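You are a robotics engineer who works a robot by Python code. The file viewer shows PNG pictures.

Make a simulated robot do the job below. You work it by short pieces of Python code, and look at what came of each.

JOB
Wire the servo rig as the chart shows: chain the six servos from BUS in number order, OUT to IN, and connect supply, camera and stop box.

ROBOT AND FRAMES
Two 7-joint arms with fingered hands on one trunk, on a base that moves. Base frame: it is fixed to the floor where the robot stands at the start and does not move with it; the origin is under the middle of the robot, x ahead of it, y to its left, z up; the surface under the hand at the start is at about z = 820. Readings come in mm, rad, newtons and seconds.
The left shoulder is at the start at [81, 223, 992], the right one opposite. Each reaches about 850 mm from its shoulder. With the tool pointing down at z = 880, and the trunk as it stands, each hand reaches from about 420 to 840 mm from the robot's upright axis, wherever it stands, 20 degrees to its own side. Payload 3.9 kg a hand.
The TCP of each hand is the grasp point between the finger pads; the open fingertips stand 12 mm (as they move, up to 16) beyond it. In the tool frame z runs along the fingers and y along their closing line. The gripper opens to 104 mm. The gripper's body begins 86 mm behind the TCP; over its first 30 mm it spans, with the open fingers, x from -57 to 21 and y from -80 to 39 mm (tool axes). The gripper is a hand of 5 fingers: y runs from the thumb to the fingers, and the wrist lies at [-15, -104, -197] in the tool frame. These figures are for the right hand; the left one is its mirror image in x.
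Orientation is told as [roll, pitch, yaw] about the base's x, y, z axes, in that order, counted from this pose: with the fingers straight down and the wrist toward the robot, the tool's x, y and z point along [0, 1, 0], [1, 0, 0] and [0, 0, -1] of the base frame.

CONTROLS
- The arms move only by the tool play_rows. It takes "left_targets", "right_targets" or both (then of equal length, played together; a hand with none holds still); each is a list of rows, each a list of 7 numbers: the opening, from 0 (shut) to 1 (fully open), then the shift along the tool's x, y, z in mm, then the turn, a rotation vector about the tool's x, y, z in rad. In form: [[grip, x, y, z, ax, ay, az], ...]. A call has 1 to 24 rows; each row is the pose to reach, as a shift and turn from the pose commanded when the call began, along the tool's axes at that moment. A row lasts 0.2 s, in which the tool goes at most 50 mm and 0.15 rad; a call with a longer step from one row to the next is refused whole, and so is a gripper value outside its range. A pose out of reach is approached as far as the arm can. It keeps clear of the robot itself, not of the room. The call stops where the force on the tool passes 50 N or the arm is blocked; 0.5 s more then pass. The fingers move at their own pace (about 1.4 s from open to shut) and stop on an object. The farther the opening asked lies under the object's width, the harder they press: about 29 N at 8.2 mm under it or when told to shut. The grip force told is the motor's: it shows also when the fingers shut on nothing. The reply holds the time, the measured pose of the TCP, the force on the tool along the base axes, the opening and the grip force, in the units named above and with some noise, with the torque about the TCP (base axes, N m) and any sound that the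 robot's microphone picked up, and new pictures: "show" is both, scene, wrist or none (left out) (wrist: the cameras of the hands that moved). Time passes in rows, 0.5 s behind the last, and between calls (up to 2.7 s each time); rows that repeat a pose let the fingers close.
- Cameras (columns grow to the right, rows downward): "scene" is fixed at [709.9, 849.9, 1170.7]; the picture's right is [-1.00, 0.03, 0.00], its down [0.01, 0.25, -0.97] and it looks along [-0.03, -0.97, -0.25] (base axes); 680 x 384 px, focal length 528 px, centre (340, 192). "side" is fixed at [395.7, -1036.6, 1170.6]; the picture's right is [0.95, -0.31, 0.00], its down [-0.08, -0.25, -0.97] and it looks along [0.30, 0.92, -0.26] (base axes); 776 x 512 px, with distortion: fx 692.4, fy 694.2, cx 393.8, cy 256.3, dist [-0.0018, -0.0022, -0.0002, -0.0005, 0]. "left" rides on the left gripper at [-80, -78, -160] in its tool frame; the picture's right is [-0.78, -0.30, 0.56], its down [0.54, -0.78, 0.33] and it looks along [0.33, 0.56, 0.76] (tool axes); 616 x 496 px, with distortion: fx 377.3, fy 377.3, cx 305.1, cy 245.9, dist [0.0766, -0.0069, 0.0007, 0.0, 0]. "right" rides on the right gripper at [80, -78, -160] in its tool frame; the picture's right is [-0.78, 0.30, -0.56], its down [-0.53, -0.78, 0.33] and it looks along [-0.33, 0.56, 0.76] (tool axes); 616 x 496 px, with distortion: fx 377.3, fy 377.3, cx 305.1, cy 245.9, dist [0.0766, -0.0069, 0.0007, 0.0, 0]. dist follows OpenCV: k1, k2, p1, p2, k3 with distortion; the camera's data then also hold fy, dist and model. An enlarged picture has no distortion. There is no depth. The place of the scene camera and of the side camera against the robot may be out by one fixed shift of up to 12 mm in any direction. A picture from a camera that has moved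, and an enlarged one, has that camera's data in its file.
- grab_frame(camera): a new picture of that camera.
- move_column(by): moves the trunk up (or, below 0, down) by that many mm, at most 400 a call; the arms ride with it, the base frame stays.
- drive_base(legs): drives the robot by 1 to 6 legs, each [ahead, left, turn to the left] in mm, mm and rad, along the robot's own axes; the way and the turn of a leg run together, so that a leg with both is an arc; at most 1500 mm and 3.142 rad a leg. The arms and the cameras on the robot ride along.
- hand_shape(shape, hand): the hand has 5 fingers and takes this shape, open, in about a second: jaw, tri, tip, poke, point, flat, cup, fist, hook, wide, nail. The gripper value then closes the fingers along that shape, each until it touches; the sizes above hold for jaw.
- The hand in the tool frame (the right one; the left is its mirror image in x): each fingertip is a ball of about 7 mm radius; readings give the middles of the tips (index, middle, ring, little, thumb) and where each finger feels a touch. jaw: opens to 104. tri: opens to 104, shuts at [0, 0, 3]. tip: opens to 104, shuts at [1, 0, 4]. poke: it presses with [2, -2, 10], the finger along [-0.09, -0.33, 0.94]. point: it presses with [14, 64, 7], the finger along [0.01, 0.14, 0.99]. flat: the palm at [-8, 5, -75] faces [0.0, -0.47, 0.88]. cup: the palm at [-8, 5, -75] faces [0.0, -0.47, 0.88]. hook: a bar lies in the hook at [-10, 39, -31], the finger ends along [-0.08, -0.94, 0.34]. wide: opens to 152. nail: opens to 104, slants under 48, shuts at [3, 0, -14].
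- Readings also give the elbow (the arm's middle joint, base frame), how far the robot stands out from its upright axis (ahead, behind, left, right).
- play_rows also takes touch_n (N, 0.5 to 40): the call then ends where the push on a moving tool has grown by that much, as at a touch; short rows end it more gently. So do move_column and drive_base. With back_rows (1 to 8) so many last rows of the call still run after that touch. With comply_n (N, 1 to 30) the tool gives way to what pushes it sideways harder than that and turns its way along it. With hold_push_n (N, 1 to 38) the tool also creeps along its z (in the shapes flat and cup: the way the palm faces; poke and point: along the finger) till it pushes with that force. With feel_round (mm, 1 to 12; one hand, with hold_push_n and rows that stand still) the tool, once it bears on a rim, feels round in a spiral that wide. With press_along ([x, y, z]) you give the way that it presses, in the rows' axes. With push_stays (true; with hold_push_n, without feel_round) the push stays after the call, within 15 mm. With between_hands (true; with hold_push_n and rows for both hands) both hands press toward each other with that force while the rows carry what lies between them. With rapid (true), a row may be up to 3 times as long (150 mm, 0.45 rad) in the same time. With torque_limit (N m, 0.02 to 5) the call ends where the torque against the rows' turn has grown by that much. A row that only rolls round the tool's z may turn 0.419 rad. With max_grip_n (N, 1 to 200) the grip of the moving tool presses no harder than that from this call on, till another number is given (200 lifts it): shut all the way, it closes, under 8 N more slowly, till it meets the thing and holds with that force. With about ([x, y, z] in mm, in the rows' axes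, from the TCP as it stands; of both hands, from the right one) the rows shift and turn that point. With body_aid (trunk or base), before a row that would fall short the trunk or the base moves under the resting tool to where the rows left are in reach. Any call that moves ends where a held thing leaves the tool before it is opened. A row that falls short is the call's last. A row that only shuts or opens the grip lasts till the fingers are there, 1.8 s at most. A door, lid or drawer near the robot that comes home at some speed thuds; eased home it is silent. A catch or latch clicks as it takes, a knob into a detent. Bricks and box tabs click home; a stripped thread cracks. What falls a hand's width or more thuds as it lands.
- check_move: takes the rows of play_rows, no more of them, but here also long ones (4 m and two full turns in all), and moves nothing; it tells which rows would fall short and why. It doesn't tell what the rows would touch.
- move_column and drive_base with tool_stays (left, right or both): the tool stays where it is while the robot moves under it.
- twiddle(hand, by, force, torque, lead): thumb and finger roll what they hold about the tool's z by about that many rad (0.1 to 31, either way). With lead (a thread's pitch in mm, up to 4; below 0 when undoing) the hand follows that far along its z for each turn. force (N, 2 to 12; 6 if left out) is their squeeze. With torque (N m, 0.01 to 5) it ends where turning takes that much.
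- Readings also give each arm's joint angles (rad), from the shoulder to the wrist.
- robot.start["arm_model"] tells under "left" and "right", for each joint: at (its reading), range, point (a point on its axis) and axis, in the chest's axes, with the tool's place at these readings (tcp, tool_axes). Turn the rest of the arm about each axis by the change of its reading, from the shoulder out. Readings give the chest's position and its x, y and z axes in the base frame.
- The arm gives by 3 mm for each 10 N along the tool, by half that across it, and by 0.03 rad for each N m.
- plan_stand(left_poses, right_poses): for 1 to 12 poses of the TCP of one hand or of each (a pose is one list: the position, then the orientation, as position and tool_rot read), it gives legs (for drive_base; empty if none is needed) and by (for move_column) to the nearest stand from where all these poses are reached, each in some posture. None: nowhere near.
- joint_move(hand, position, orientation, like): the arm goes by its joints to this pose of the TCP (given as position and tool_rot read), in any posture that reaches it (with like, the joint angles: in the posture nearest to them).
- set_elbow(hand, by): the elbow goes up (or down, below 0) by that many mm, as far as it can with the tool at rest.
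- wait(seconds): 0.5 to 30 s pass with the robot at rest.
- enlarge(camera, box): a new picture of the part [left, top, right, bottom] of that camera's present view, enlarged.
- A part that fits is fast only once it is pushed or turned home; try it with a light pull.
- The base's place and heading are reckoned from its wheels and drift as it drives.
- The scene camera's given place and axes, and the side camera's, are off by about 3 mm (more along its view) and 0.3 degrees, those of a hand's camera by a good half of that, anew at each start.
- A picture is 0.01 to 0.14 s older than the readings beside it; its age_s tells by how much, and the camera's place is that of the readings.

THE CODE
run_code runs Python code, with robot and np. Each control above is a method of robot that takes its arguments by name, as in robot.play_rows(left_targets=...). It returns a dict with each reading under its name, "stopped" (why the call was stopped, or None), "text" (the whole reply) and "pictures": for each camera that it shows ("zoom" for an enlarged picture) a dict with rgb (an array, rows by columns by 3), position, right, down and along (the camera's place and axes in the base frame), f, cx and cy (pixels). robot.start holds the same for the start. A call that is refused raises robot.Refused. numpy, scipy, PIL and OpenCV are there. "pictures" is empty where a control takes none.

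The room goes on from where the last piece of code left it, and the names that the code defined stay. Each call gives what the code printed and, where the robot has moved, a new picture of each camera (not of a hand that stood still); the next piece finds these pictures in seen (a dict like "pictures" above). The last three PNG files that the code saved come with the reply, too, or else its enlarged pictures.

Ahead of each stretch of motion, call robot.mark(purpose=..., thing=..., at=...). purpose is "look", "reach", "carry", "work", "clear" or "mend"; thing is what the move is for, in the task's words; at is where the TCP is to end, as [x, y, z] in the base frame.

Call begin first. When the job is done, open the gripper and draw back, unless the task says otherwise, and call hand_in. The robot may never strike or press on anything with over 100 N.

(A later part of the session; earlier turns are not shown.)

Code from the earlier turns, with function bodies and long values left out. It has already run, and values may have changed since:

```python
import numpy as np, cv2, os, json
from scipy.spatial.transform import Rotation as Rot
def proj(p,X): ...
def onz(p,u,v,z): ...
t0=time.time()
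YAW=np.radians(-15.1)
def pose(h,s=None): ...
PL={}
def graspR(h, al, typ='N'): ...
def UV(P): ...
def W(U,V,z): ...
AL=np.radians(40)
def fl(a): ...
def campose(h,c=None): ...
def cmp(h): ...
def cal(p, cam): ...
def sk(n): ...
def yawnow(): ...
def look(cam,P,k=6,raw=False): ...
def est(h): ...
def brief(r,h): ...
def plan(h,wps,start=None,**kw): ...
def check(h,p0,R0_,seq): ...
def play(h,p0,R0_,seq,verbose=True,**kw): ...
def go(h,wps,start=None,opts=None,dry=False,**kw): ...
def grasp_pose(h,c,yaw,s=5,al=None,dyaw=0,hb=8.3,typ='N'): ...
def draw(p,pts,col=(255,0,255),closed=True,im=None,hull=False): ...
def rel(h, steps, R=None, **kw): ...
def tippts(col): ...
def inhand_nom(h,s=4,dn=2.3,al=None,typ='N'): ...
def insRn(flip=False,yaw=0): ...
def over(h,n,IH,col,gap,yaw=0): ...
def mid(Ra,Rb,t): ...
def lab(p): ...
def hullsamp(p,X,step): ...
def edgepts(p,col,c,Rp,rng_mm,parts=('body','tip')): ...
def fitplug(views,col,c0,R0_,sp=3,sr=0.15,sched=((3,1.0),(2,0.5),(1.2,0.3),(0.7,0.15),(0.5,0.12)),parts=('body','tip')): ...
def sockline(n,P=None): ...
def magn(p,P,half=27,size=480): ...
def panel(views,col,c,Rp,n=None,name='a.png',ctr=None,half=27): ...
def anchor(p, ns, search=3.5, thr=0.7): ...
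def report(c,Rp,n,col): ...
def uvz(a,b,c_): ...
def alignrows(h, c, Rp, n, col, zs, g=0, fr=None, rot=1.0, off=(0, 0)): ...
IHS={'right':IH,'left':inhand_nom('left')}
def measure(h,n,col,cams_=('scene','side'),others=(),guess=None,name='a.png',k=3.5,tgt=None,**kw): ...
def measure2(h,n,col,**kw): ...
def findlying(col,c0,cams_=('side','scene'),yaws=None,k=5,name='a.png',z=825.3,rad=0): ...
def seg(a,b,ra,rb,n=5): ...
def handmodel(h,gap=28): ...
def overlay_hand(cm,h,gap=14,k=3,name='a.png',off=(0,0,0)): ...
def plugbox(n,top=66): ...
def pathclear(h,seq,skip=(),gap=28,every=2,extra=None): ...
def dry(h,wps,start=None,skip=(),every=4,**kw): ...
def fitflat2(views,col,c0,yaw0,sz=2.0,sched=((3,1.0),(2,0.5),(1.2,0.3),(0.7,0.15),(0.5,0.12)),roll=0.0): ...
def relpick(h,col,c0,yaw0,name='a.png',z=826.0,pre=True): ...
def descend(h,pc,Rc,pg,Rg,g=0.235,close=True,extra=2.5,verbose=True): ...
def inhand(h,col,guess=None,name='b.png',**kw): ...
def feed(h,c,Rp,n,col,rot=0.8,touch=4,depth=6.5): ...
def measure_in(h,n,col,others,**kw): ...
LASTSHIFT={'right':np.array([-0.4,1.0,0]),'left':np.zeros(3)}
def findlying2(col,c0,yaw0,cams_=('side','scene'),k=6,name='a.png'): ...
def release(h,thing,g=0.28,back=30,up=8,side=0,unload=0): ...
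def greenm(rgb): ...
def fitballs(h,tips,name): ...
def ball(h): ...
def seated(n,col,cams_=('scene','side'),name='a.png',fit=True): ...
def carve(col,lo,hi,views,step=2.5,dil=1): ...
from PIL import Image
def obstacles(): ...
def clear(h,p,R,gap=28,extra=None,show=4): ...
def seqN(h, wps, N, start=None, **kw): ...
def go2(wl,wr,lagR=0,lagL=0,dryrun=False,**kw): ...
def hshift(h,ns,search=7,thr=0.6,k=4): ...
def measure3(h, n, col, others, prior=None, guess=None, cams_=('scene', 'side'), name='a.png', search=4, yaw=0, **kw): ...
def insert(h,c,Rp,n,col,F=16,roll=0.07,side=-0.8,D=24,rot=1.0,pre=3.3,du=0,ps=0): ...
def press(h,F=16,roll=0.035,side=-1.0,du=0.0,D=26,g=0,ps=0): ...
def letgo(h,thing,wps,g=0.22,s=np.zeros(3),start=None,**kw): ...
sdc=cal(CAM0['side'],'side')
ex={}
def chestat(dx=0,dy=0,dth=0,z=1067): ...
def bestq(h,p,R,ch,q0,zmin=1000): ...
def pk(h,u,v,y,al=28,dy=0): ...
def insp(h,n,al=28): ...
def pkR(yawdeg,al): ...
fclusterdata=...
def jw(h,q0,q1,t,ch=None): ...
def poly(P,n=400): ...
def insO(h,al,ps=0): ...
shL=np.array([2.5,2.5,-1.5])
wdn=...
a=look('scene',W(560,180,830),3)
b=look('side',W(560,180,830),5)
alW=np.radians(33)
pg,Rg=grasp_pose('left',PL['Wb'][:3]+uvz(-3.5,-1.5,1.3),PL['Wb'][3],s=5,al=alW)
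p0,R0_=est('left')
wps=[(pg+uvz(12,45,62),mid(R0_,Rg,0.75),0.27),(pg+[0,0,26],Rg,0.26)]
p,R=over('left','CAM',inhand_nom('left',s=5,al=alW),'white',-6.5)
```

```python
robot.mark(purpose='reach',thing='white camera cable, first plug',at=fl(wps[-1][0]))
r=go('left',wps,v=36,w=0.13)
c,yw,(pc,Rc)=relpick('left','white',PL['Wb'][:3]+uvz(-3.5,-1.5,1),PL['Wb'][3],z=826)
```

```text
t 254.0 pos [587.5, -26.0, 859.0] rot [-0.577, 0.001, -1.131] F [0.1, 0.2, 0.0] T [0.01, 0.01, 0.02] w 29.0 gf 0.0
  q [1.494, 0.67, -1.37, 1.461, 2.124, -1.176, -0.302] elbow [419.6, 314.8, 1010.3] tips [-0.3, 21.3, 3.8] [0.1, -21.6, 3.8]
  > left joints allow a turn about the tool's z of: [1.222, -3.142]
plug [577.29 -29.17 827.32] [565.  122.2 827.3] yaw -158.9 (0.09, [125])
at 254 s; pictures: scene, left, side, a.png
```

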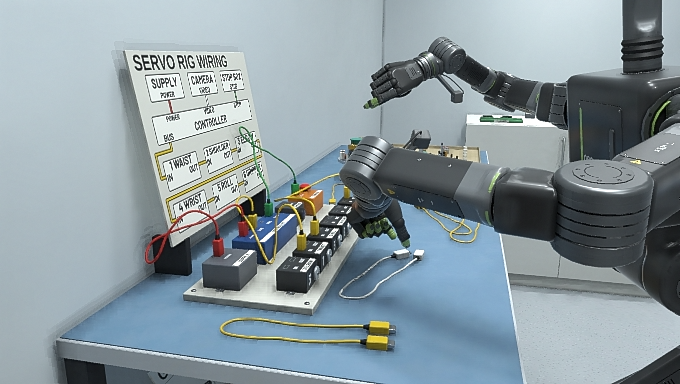

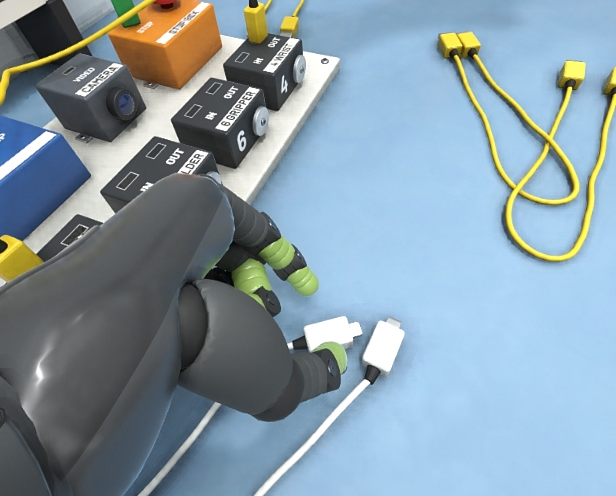

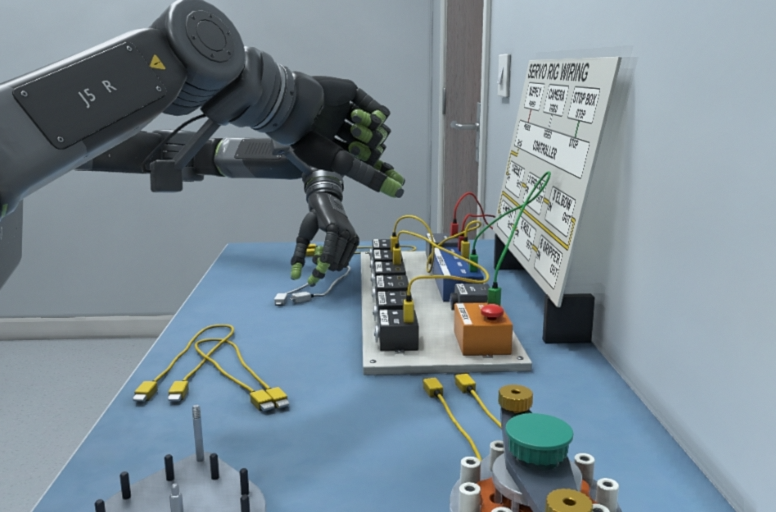

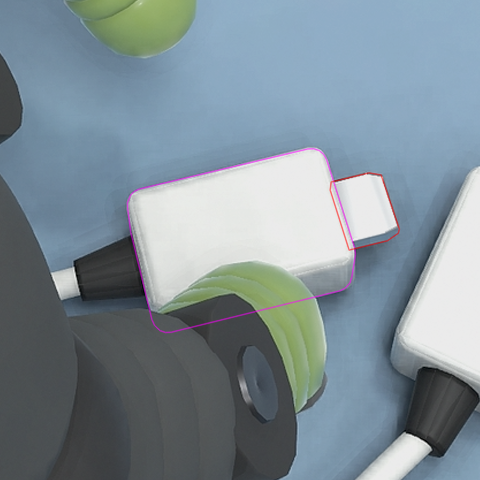

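```python
pg2,Rg2=grasp_pose('left',c-[0,0,1.3],yw,s=5,al=alW,dyaw=0.02);print(pg2-pc)
robot.mark(purpose='reach',thing='white camera cable, first plug',at=fl(pg2))
r=descend('left',pc,Rc,pg2,Rg2,g=0.23)
IHS['left']=inhand('left','white',guess=inhand_nom('left',s=5,al=alW))
zs_=look('scene',W(790,20,920),3.5);zd_=look('side',W(790,20,920),4)
Q=carve('yellow',(785,-40,872),(860,100,910),[zs_,zd_],step=2,dil=0)
for v0 in range(-36,100,8):
    m=(Q[:,1]>=v0)&(Q[:,1]<v0+4);q=Q[m]
    if len(q):
        lab_=fclusterdata(q,5,criterion='distance') if len(q)>1 else np.array([1])
        print(v0+1,[(q[lab_==l].mean(0)[[0,2]].round().astype(int).tolist(),int((lab_==l).sum())) for l in np.unique(lab_)])
```

```text
[ -0.6   -0.59 -27.68]
t 258.5 pos [586.7, -27.8, 832.7] rot [-0.572, 0.001, -1.184] F [0.5, -0.2, -0.2] T [0.0, -0.03, -0.01] w 11.6 gf 12.9
  q [1.447, 0.635, -1.368, 1.408, 2.112, -1.197, -0.386] elbow [423.1, 310.4, 994.4] tips [-1.5, 12.6, 3.5] [0.3, -12.0, 2.4]
  > left_touch: [[0.0, 9.3, 3.8], -, -, -, [-0.3, -6.4, 2.8]]
  > left joints allow a turn about the tool's z of: [1.222, -3.142]
  > a touch in row 11; it went on from row 12
in hand [-5.03  0.48  9.23] rot vs 40deg grasp [ 7.18 -4.5  -3.82] (0.06, [104])
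-35 [([787, 900], 8)]
-27 [([795, 896], 18)]
-19 [([802, 892], 26)]
-11 [([810, 889], 26)]
-3 [([816, 885], 19), ([801, 890], 1)]
5 [([816, 883], 42)]
13 [([833, 881], 9), ([800, 885], 35)]
21 [([786, 885], 8), ([837, 881], 7)]
29 [([838, 882], 8), ([819, 874], 7)]
37 [([816, 874], 32), ([839, 883], 7)]
45 [([836, 886], 9), ([802, 875], 15), ([822, 872], 4)]
53 [([795, 874], 9), ([830, 889], 15)]
61 [([789, 873], 13), ([798, 904], 7), ([824, 892], 25)]
69 [([786, 872], 4), ([807, 899], 51)]
77 [([802, 902], 43)]
85 [([815, 898], 24), ([789, 905], 14)]
93 [([785, 906], 2), ([816, 900], 20)]
at 259 s; pictures: scene, left, side, b.png
```

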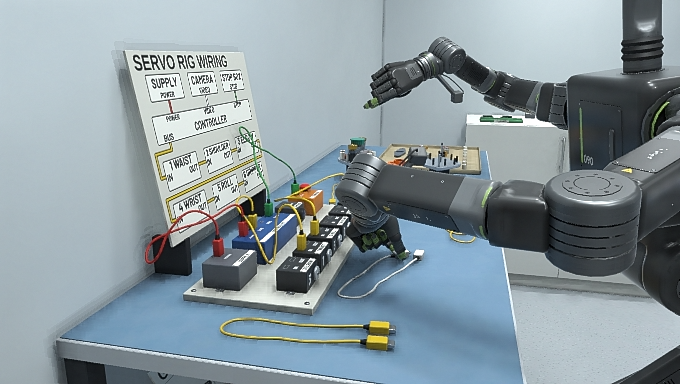

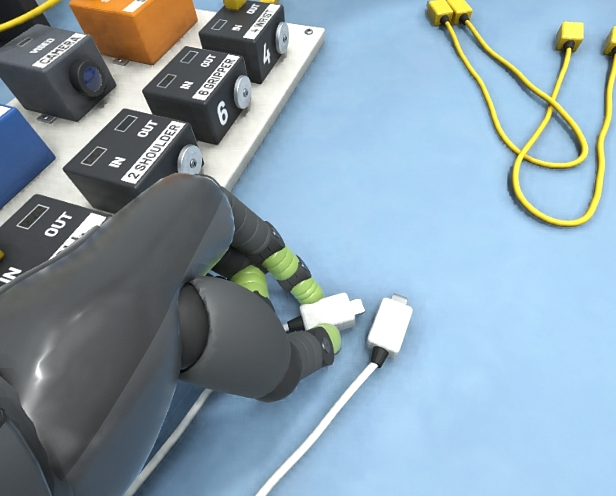

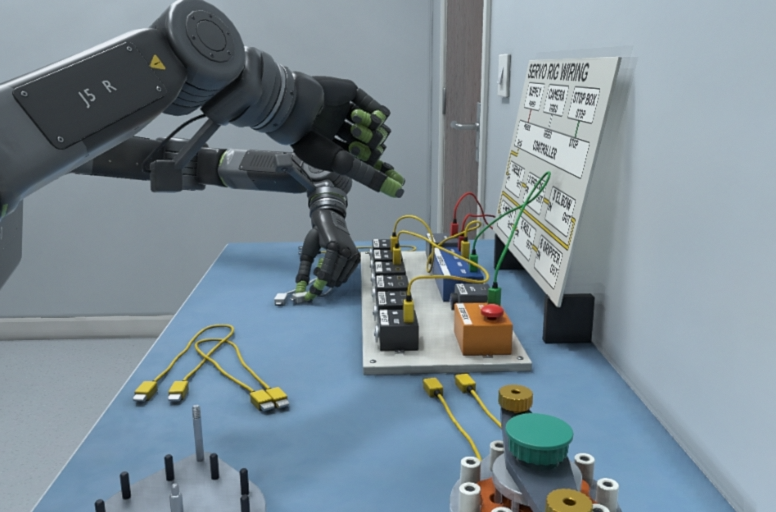

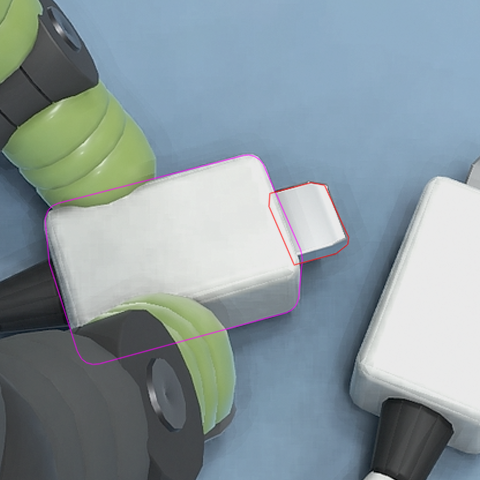

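```python
IHn=inhand_nom('left',s=5,al=alW)
pi_,Ri=over('left','CAM',IHn,'white',22);pi_=pi_+uvz(-22,6,0)-shL
p0,R0_=est('left')
wps=[(p0+uvz(8,-4,55),mid(R0_,Ri,0.18),0),(W(690,55,945),mid(R0_,Ri,0.8),0),(pi_+uvz(-22,6,20),Ri,0),(pi_,Ri,0)]
seq=dry('left',wps,v=30,w=0.12)
```

```text
18 rows; every row is in reach
0 [587. -28. 839.] [ 1.46  0.64 -1.37  1.42  2.1  -1.19 -0.39] m 0.76 el [422. 308. 999.] err 0.0 0.0
4 [606. -47. 896.] [ 1.58  0.65 -1.34  1.59  1.92 -1.09 -0.45] m 0.91 el [ 426.  311. 1034.] err 0.0 0.0
8 [644. -88. 921.] [ 1.64  0.58 -1.35  1.66  1.67 -0.94 -0.58] m 0.85 el [ 439.  292. 1047.] err 0.0 0.0
12 [ 690. -133.  943.] [ 1.65  0.49 -1.39  1.65  1.39 -0.75 -0.75] m 0.86 el [ 452.  266. 1048.] err 0.0 0.0
16 [ 772. -189.  927.] [ 1.58  0.28 -1.42  1.31  1.37 -0.53 -1.14] m 0.68 el [ 473.  200. 1026.] err 0.0 0.0
17 [ 777. -192.  921.] [ 1.57  0.26 -1.42  1.28  1.39 -0.52 -1.18] m 0.66 el [ 473.  194. 1023.] err 0.0 0.0
clear [('servo5', 21.8, 0, [42, 22, -85]), ('table', 25.6, 0, [28, 24, -32]), ('plate', 25.8, 0, [44, 14, -42]), ('camera', 39.0, 17, [-1, -14, 5]), ('servo1', 40.0, 0, [39, 4, -92]), ('plugI5', 46.5, 0, [42, 22, -85])]
at 259 s; pictures: scene, side
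```

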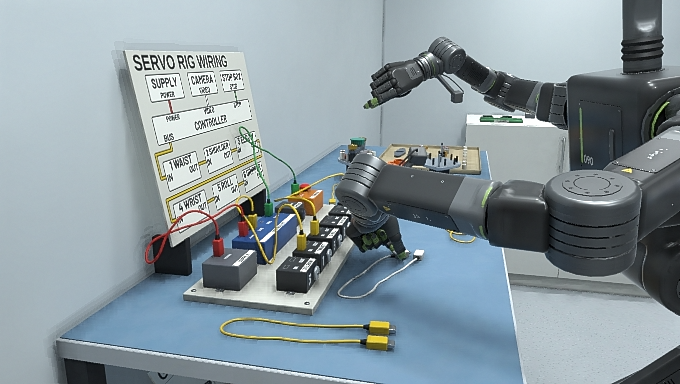

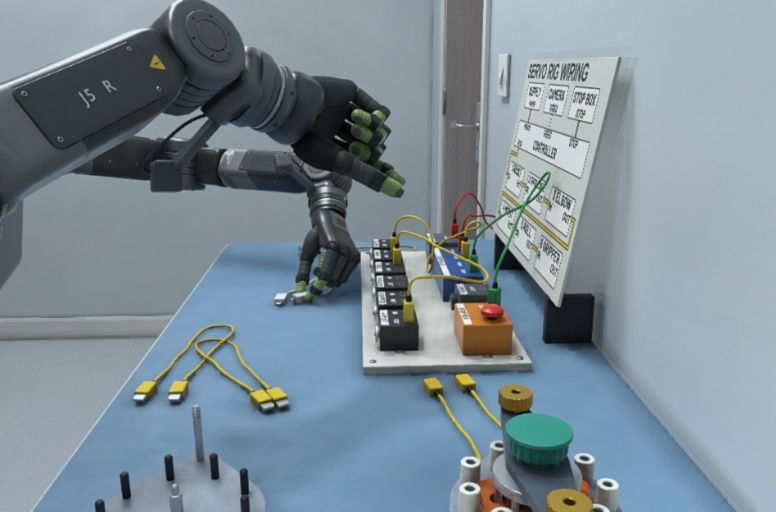

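```python
robot.mark(purpose='carry',thing='white plug to CAMERA VIDEO',at=fl(pi_))
r=go('left',wps,v=30,w=0.12)
IHS['left']=inhand('left','white')
c,Rp,ih,va=measure3('left','CAM','white',['I2','O2'],prior=shL,search=5)
```

```text
t 262.6 pos [776.9, -193.8, 918.5] rot [0.99, -0.006, -1.837] F [-0.3, 0.8, 0.6] T [-0.03, 0.02, 0.01] w 12.1 gf 13.4
  q [1.567, 0.264, -1.403, 1.29, 1.384, -0.527, -1.18] elbow [472.8, 195.3, 1018.4] tips [-1.0, 11.7, 4.4] [-1.0, -9.6, 2.1]
  > left_touch: [[-1.1, 8.3, 3.2], -, -, -, [-0.8, -7.9, 1.5]]
  > left joints allow a turn about the tool's z of: [2.793, -1.396]
in hand [-6.55 -1.02  8.47] rot vs 40deg grasp [  7.51 -19.99  -2.38] (0.06, [111])
anchor ([0.5, 0.3, 0.8], {'CAM': 0.93}) shift [ 3.04  2.82 -0.7 ] fit (0.14, [115, 71, 111]) moved [ 2.44 -0.9  -1.16]
tip - socket (u,v,z) [-27.4    7.52  19.66] tilt about (u,v,z) deg [ 5.64 12.18  5.24]
in hand [-6.09 -0.8  11.27] [  7.93 -18.93   1.49]
at 268 s; pictures: scene, left, side, b.png, a.png
```

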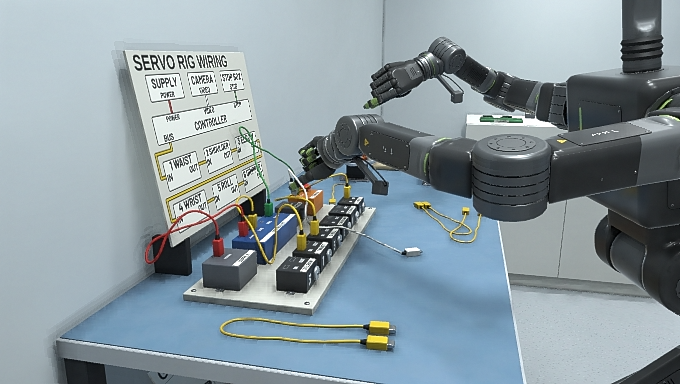

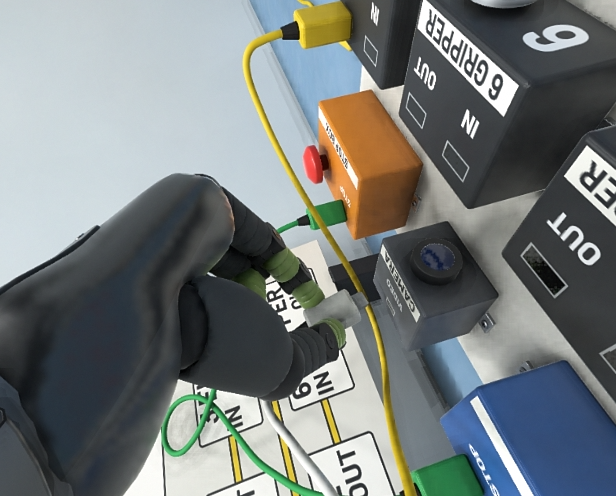

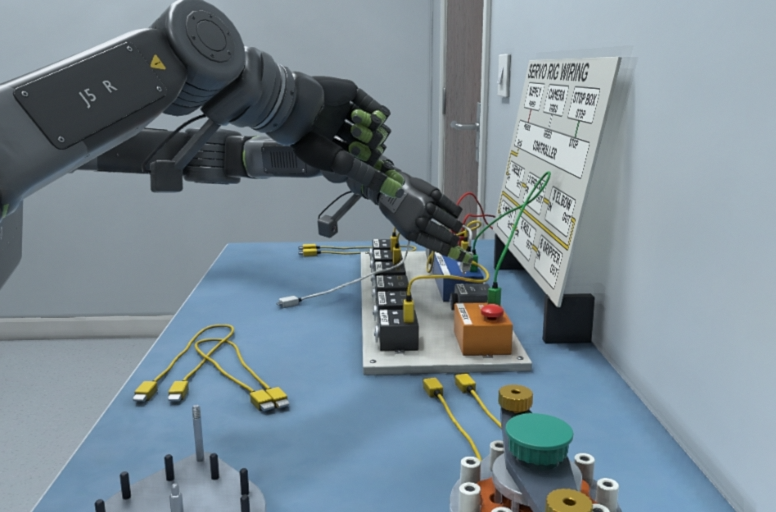

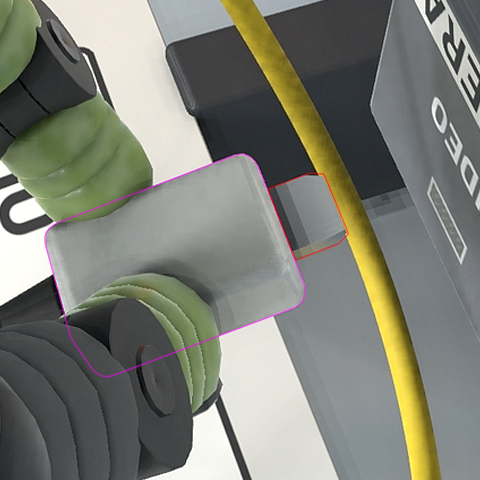

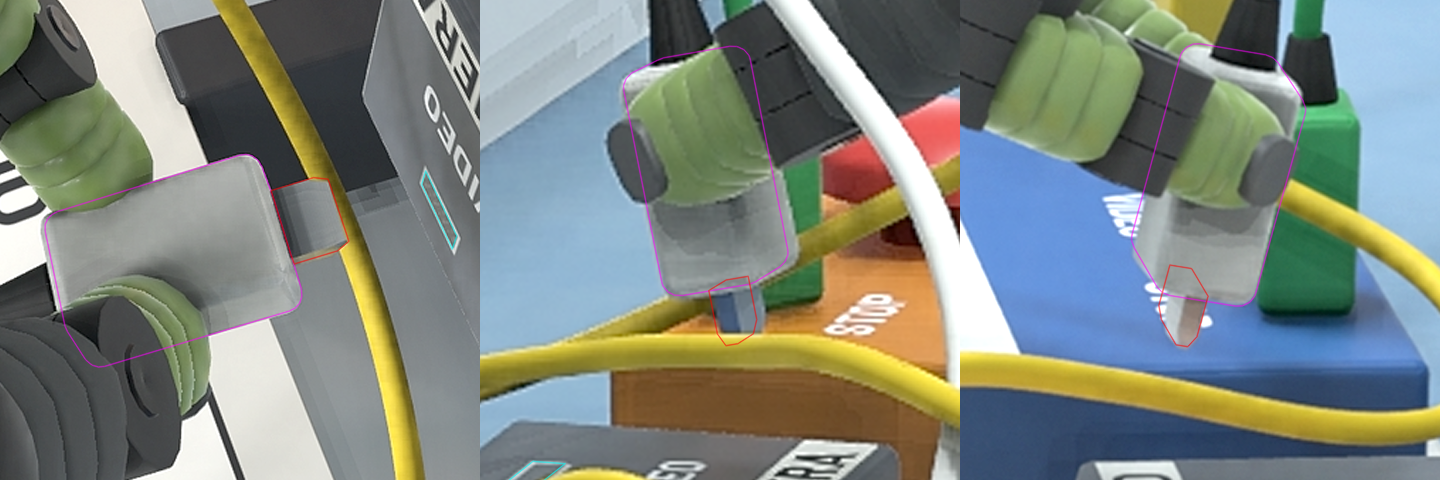

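```python
IHS['left']=ih
c,Rp,ih,va=measure3('left','CAM','white',['I2','O2'],search=4)
for gap in(2,-6.5,-10):
    p,R=over('left','CAM',ih,'white',gap);print(gap,np.degrees(np.arcsin(-R[2,2])).round(1),clear('left',p,R,16,ex),UV(p+R@np.array([-85,-86,-171])))
p,R=est('left');print('camera now',UV(p+shL+R@np.array([-85,-86,-171])))
a=look('side',p+R@np.array([-85,-86,-171]),6);b=look('scene',p+R@np.array([-85,-86,-171]),6)
ims=[]
for q_ in(a,b):
    im=q_['rgb'].copy();u,v=proj(q_,p+shL+R@np.array([-85,-86,-171]));rr=23*q_['f']/np.linalg.norm(p+R@np.array([-85,-86,-171])-q_['position']);cv2.circle(im,(int(u),int(v)),int(rr),(255,0,255),1);ims.append(im[:384,:680])
Image.fromarray(np.hstack(ims)).save('b.png')
```

```text
anchor ([0.0, 0.0, -0.0], {'CAM': 0.94}) shift [ 3.06  2.85 -0.7 ] fit (0.14, [114, 74, 111]) moved [-0.11 -0.08  0.39]
tip - socket (u,v,z) [-26.69   5.8   19.82] tilt about (u,v,z) deg [ 0.43 10.06  2.92]
in hand [-5.81 -0.7  10.98] [  2.95 -16.81  -1.3 ]
2 23.2 [('camera', 19.4, [-1, -15, 5]), ('servo2', 24.1, [-85, -86, -171]), ('servo5', 25.7, [-85, -86, -171]), ('ctrl', 38.3, [0, -44, -48])] [636.7 109.8 889.4]
-6.5 23.2 [('camera', 10.9, [-1, -15, 5]), ('servo2', 20.2, [-85, -86, -171]), ('servo5', 21.9, [-85, -86, -171]), ('ctrl', 30.1, [0, -44, -48])] [636.7 109.8 880.9]
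-10 23.2 [('camera', 7.4, [-1, -15, 5]), ('servo2', 18.9, [-85, -86, -171]), ('servo5', 20.7, [-85, -86, -171]), ('ctrl', 26.8, [0, -44, -48])] [636.7 109.8 877.4]
camera now [612.  105.  940.1]
at 276 s; pictures: a.png, b.png
```

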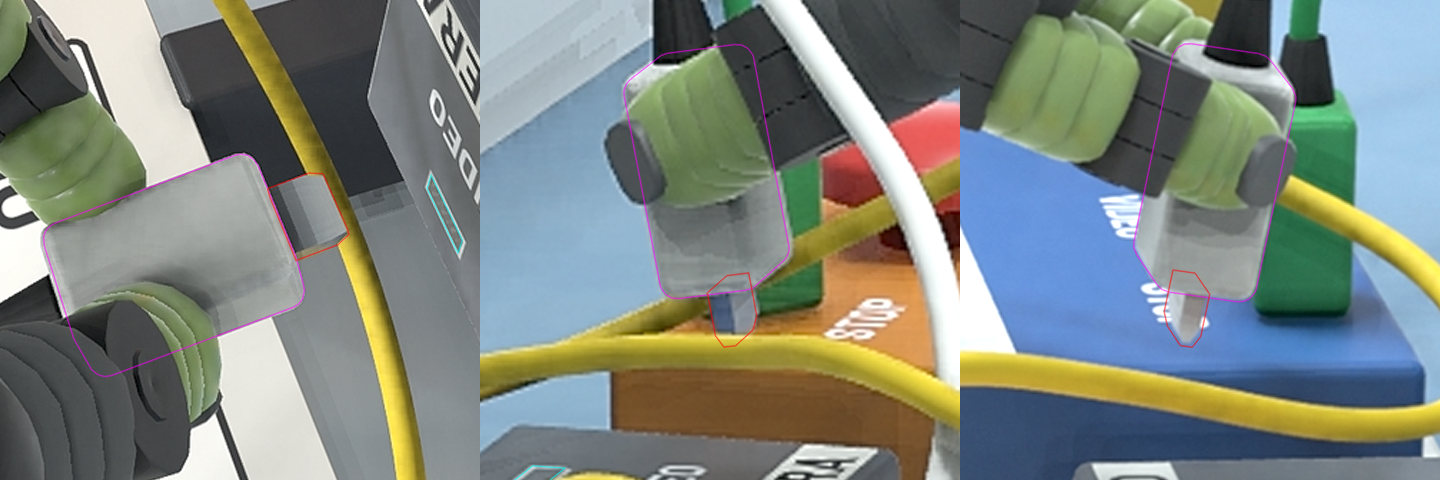

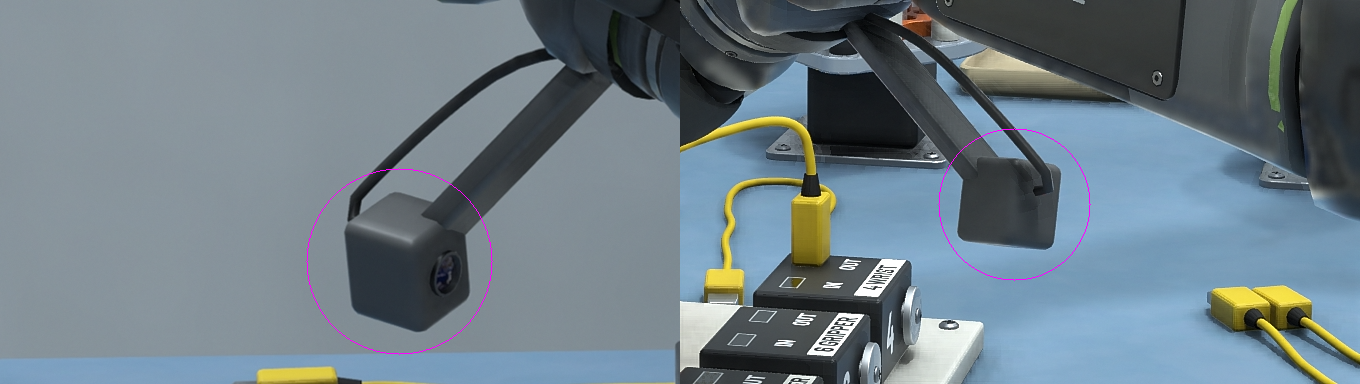

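```python
IHS['left']=ih
for i in range(3):
    t0=robot.grab_frame(camera='left');print(t0['t'],t0['left_fingertips'][0],t0['left_fingertips'][4],t0['left_gripper_width'],t0['left_grip_force'],t0.get('left_touch'));inhand('left','white',name='b%d.png'%i)
```

```text
Traceback (most recent call last):
  File "code162", line 3, in <module>
    t0=robot.grab_frame(camera='left');print(t0['t'],t0['left_fingertips'][0],t0['left_fingertips'][4],t0['left_gripper_width'],t0['left_grip_force'],t0.get('left_touch'));inhand('left','white',name='b%d.png'%i)
                                             ~~^^^^^
KeyError: 't'
at 279 s; pictures: none, as the robot has not moved
```

```python
print(t0['text'][:300])
for i in range(3): inhand('left','white',name='b%d.png'%i)
```

```text
taken
in hand [-7.33 -1.53  8.1 ] rot vs 40deg grasp [  3.6  -12.11  -2.22] (0.06, [112])
in hand [-7.29 -1.57  8.18] rot vs 40deg grasp [  4.22 -10.54  -1.63] (0.06, [111])
in hand [-8.21 -1.28  8.29] rot vs 40deg grasp [  3.47 -10.64  -6.19] (0.06, [106])
at 288 s; pictures: b0.png, b1.png, b2.png
```

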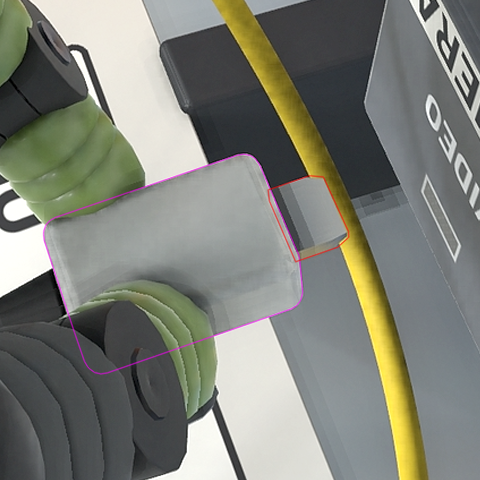

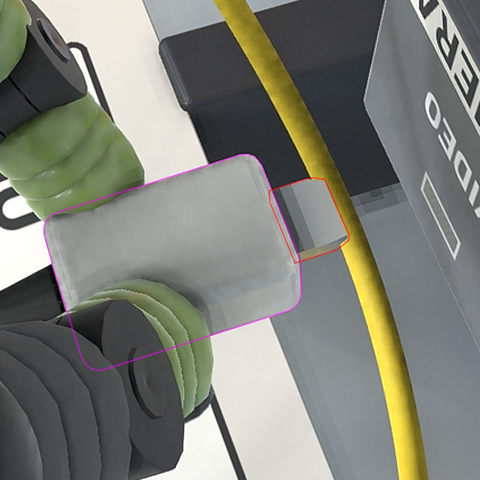

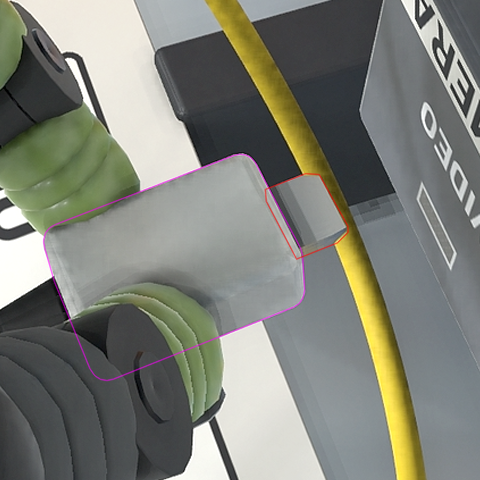

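```python
def snap(h,n,col,others=(),cams_=('scene','side'),name='a.png',search=4,parts=('body','tip'),guess=None,**kw):
    # all pictures first, then the sums
    prior=LASTSHIFT[h];p,R=pose(h);tgt=(sk(n)+p+prior+R@IHS[h][0])/2
    raw=look(h,tgt,3.2,raw=True);vf=[look(cm,tgt) for cm in cams_];ro=[look(h,sk(o),3.2,raw=True) for o in others[:1]]
    vh=cal(raw,h);v0=dict(vh);v0['position']=vh['position']+prior
    q,i=anchor(v0,[n]+list(others),search=search,thr=0.62)
    if not i[0] and ro:
        r2=cal(ro[0],h);r2['position']=r2['position']+prior;q2,i2=anchor(r2,[others[0]],search=search,thr=0.62)
        if i2[0]: q=dict(v0);q['position']=v0['position']+np.array(i2[0]);i=('other picture',i2)
    shift=q['position']-vh['position'];pc,Rc=campose(h,raw)
    c0,Rp0=guess or (pc+shift+Rc@IHS[h][0],Rc@IHS[h][1]);va=[q]+vf
    c,Rp,e,E=fitplug(va,col,c0,Rp0,parts=parts,**kw);print('anchor',i,'shift',shift,'fit',e,'moved',c-c0);report(c,Rp,n,col);panel(va,col,c,Rp,n,name)
    ih=(Rc.T@(c-pc-shift),Rc.T@Rp);b_=ih[1].T@(ball(h)-ih[0]);print('in hand',ih[0],np.degrees(Rot.from_matrix(ih[1]@graspR(h,AL)).as_rotvec()),'pinch s,n',round(-b_[0],1),round(b_[2],1));LASTSHIFT[h]=shift;IHS[h]=ih
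    return c,Rp,ih,va
IHS['left']=(np.array([-7.0,-0.7,10.8]),Rot.from_rotvec(np.radians([3.5,-11,-2.5])).as_matrix()@graspR('left',AL).T)
c,Rp,ih,va=snap('left','CAM','white',['O2'],name='b.png')
st=alignrows('left',c,Rp,'CAM','white',[16,9,3],fr=[0.4,0.85],off=(-22,5),rot=0.9)
g_,d0,rv0=st[-1]
for f,dz in((0.25,-0.7),(0.55,-0.8),(0.85,-0.8),(1.0,-0.8)): st.append((0,d0+uvz(22*f,-5*f,dz),rv0))
r=rel('left',st,touch_n=4)
c,Rp,ih,va=snap('left','CAM','white',['O2'])
```

```text
anchor ([-0.0, -0.0, 0.0], {'CAM': 0.94}) shift [ 3.06  2.84 -0.7 ] fit (0.14, [120, 70, 106]) moved [ 0.44 -0.26  0.46]
tip - socket (u,v,z) [-25.24   6.92  19.2 ] tilt about (u,v,z) deg [4.02 4.72 2.86]
in hand [-6.35 -0.56 10.96] [  5.04 -11.48   1.62] pinch s,n 7.4 2.1
t 298.6 pos [798.5, -204.2, 903.0] rot [1.061, -0.064, -1.882] F [-0.4, -0.2, -0.3] T [-0.02, -0.06, 0.04] w 12.7 gf 13.3
  q [1.468, 0.213, -1.318, 1.154, 1.576, -0.454, -1.525] elbow [470.1, 179.9, 986.6] tips [-1.4, 11.2, 2.7] [-1.4, -11.3, 2.2]
  > left_touch: [[-1.1, 7.7, 2.6], -, -, -, [-1.8, -9.2, 2.8]]
  > left joints allow a turn about the tool's z of: [2.967, -1.222]
anchor ('other picture', ([0.9, 0.8, 0.2], {'O2': 0.89})) shift [ 3.96  3.64 -0.5 ] fit (0.18, [125, 78, 94]) moved [-1.02 -0.01 -1.14]
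tip - socket (u,v,z) [-0.58  0.65  2.61] tilt about (u,v,z) deg [-2.36  0.6   1.79]
in hand [-7.83 -0.31 10.68] [  4.45 -11.23  -1.56] pinch s,n 8.5 1.1
at 302 s; pictures: scene, left, side, b.png, a.png
```

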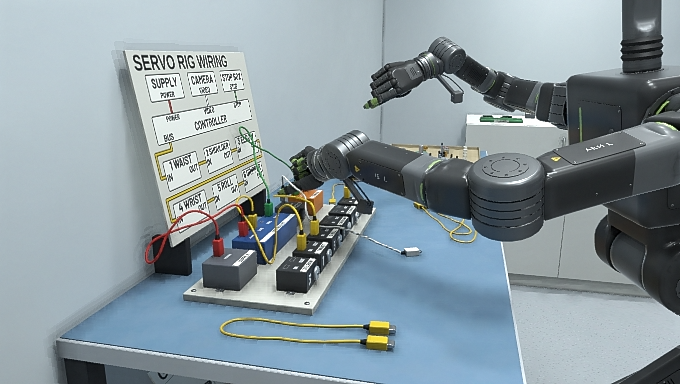

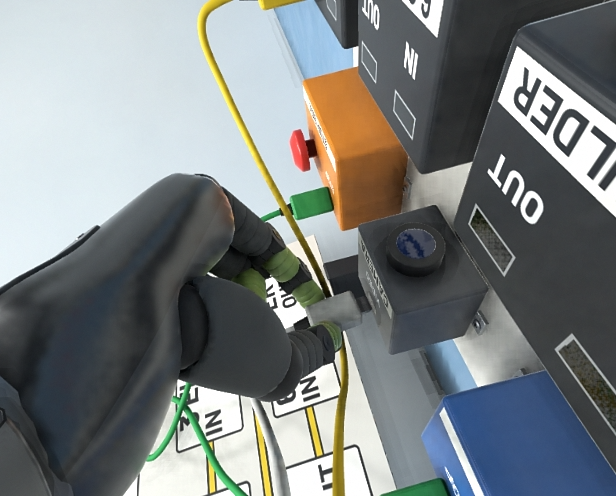

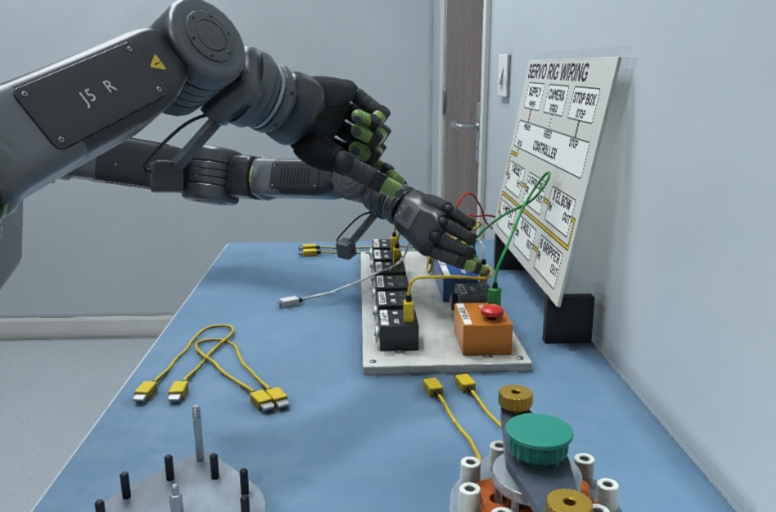

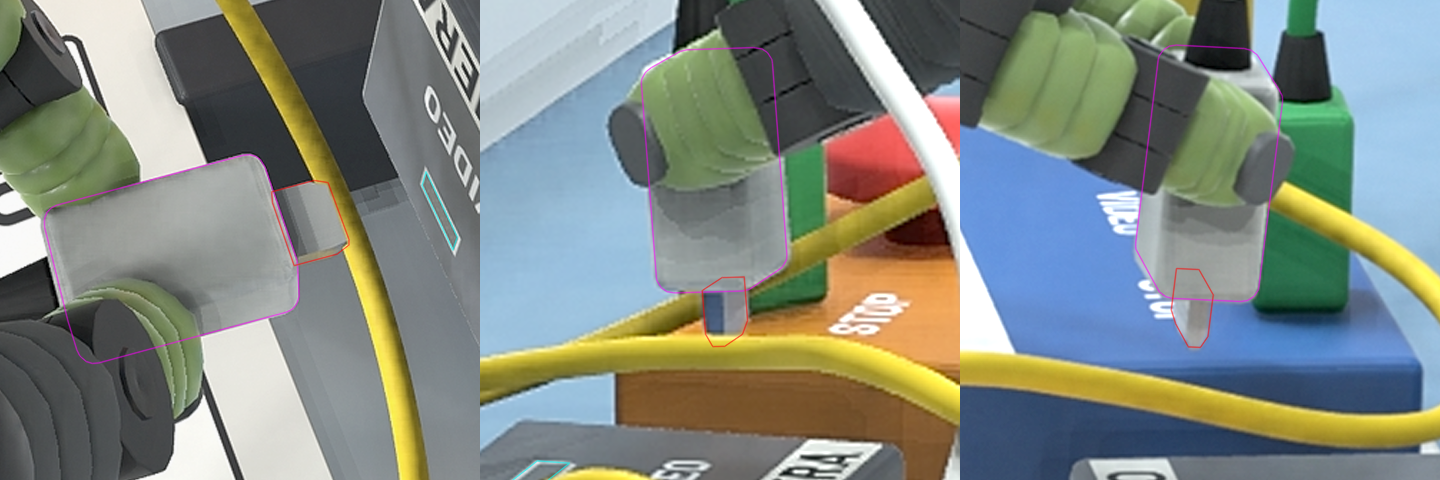

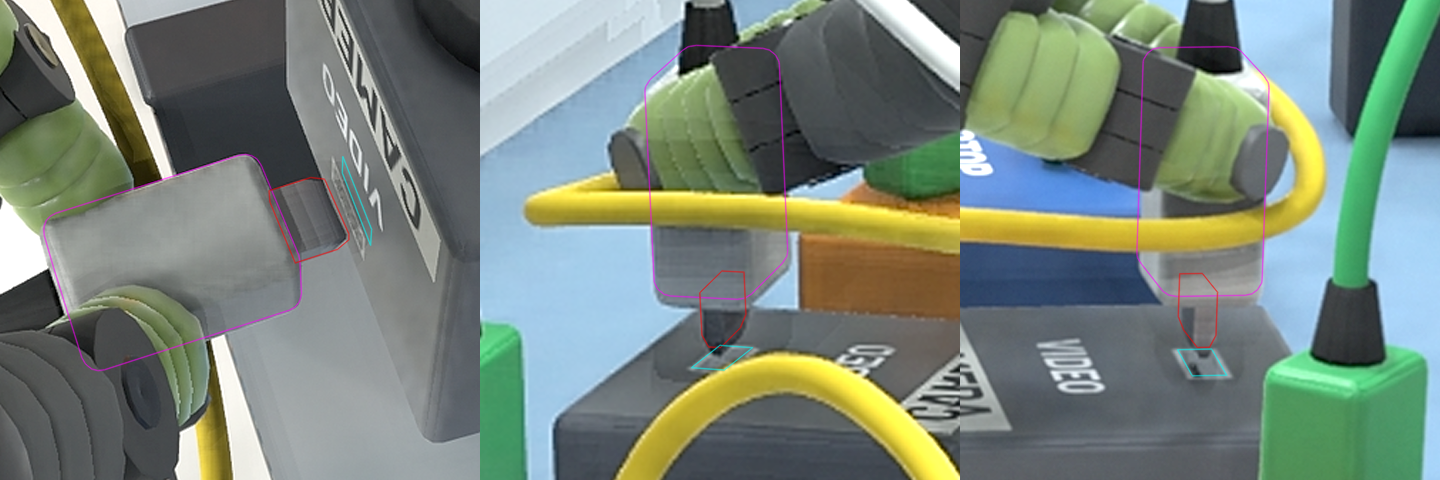

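```python
LASTSHIFT['left']=np.array([3.3,2.6,-1.2])
robot.mark(purpose='work',thing='push the white plug into CAMERA VIDEO',at=fl(pose('left')[0]-[0,0,8]))
st=[(0,uvz(0,0.7,-0.3)),(0,uvz(0,0.8,-1.0))]+[(0,uvz(0,0.8,-z)) for z in np.arange(1.8,8.3,0.8)]
r=rel('left',st,R=pose('left')[1],touch_n=3)
c,Rp,ih,va=snap('left','CAM','white',[],parts=('body',))
```

```text
STOPPED: stopped in row 7 (left hand): the force on the tool changed by as much as was asked; the commanded pose now lies on the row's line, as far along as the tool got
t 304.7 pos [799.9, -203.4, 900.7] rot [1.061, -0.065, -1.882] F [-1.0, -0.8, 1.4] T [-0.04, 0.01, -0.02] w 11.6 gf 18.8
  q [1.459, 0.211, -1.312, 1.147, 1.583, -0.454, -1.543] elbow [470.0, 177.9, 988.2] tips [-3.8, 12.3, 4.4] [1.8, -9.3, 2.2]
  > left_touch: [[-3.4, 8.0, 2.2], -, -, -, [1.2, -7.4, 2.4]]
  > left joints allow a turn about the tool's z of: [3.142, -1.222]
  > stopped in row 7 (left hand): the force on the tool changed by as much as was asked; the commanded pose now lies on the row's line, as far along as the tool got
anchor (None, {'CAM': 0.29}) shift [ 3.3  2.6 -1.2] fit (0.2, [84, 65, 94]) moved [-0.08  0.91  0.7 ]
tip - socket (u,v,z) [-1.4   7.04  0.36] tilt about (u,v,z) deg [15.42  8.05 -3.48]
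in hand [-7.34 -1.1  10.  ] [ 10.42 -19.19  15.84] pinch s,n 7.5 1.8
at 305 s; pictures: scene, side, a.png
```

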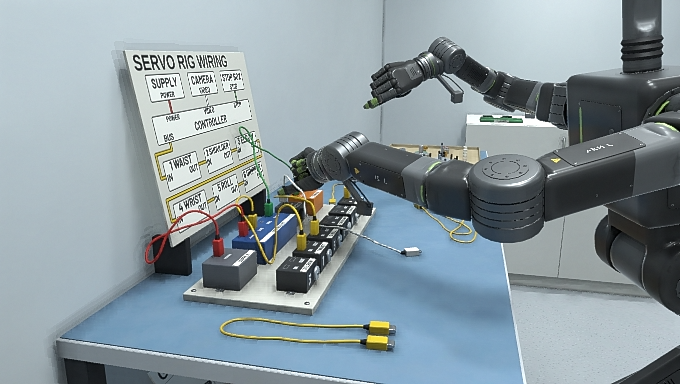

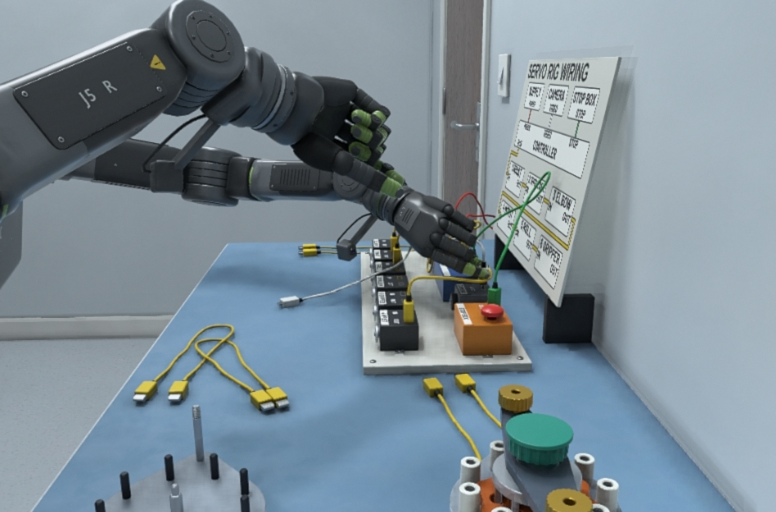

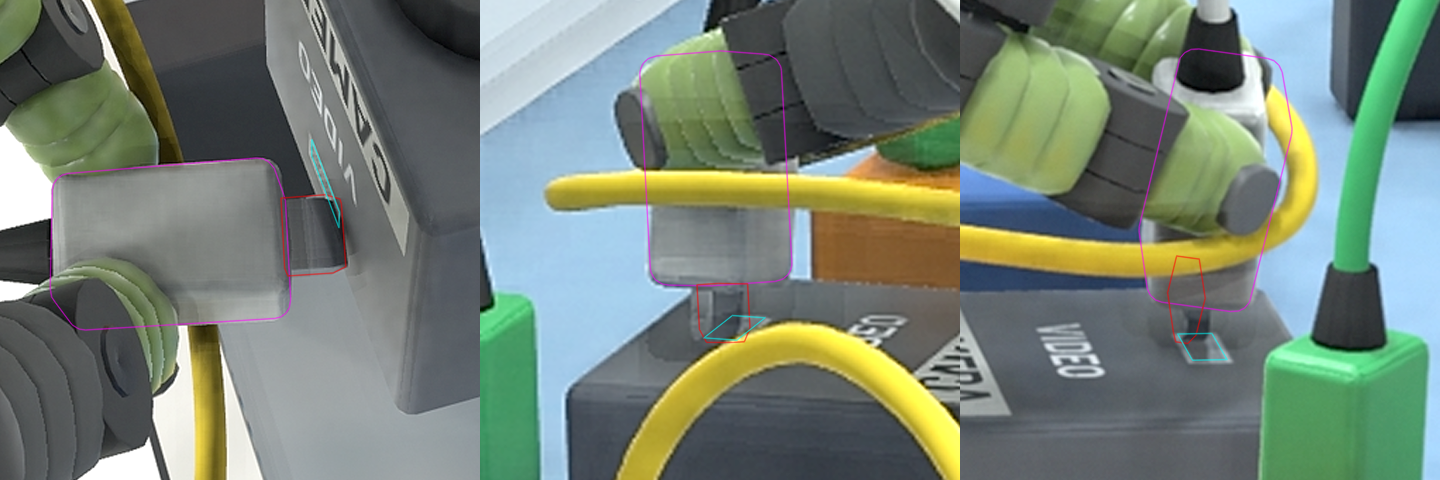

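```python
P=sk('CAM')+uvz(0,3,2)
def closeup(h,P,half=11,name='a.png',n=None):
    ims=[]
    for cm in(h,'scene','side'):
        q=look(cm,P-(LASTSHIFT[h] if cm==h else 0),6)
        if cm==h: q['position']=q['position']+LASTSHIFT[h]
        m=magn(q,P,half);im=m['rgb'].astype(float);lo,hi=np.percentile(im,1),np.percentile(im,99);im=(np.clip((im-lo)/(hi-lo),0,1)**0.8*255).astype(np.uint8)
        if n: im=cv2.addWeighted(draw(m,sockline(n),(0,255,255),im=im.copy()),0.5,im,0.5,0)
        ims.append(im)
    Image.fromarray(np.hstack(ims)).save(name)
closeup('left',P)
```

```text
at 305 s; pictures: a.png
```

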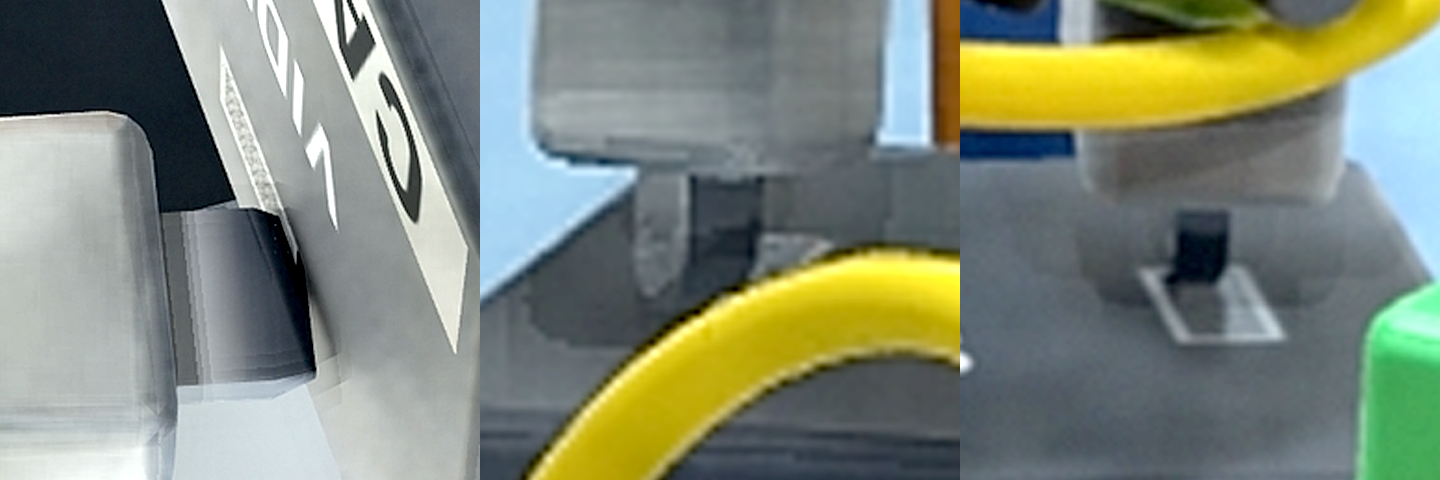

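```python
r=rel('left',[(0,uvz(0,-0.7,0.5)),(0,uvz(0,-1.5,1.1)),(0,uvz(0,-1.5,1.1))],R=pose('left')[1])
closeup('left',sk('CAM')+uvz(0,1,2),name='b.png')
IHS['left']=inhand('left','white',parts=('body',),name='c.png')
```

```text
t 305.9 pos [799.4, -202.9, 902.1] rot [1.063, -0.063, -1.883] F [-0.5, -0.1, 0.6] T [0.02, 0.04, -0.01] w 8.8 gf 13.1
  q [1.463, 0.211, -1.316, 1.15, 1.574, -0.454, -1.531] elbow [469.5, 176.5, 989.2] tips [-0.9, 12.0, 4.2] [1.3, -10.1, 2.4]
  > left_touch: [[0.6, 8.1, 3.9], -, -, -, [0.8, -7.8, 3.8]]
  > left joints allow a turn about the tool's z of: [2.967, -1.222]
in hand [-7.28 -1.88  8.65] rot vs 40deg grasp [ 11.22 -18.56   9.02] (0.04, [85])
at 306 s; pictures: scene, side, b.png, c.png
```

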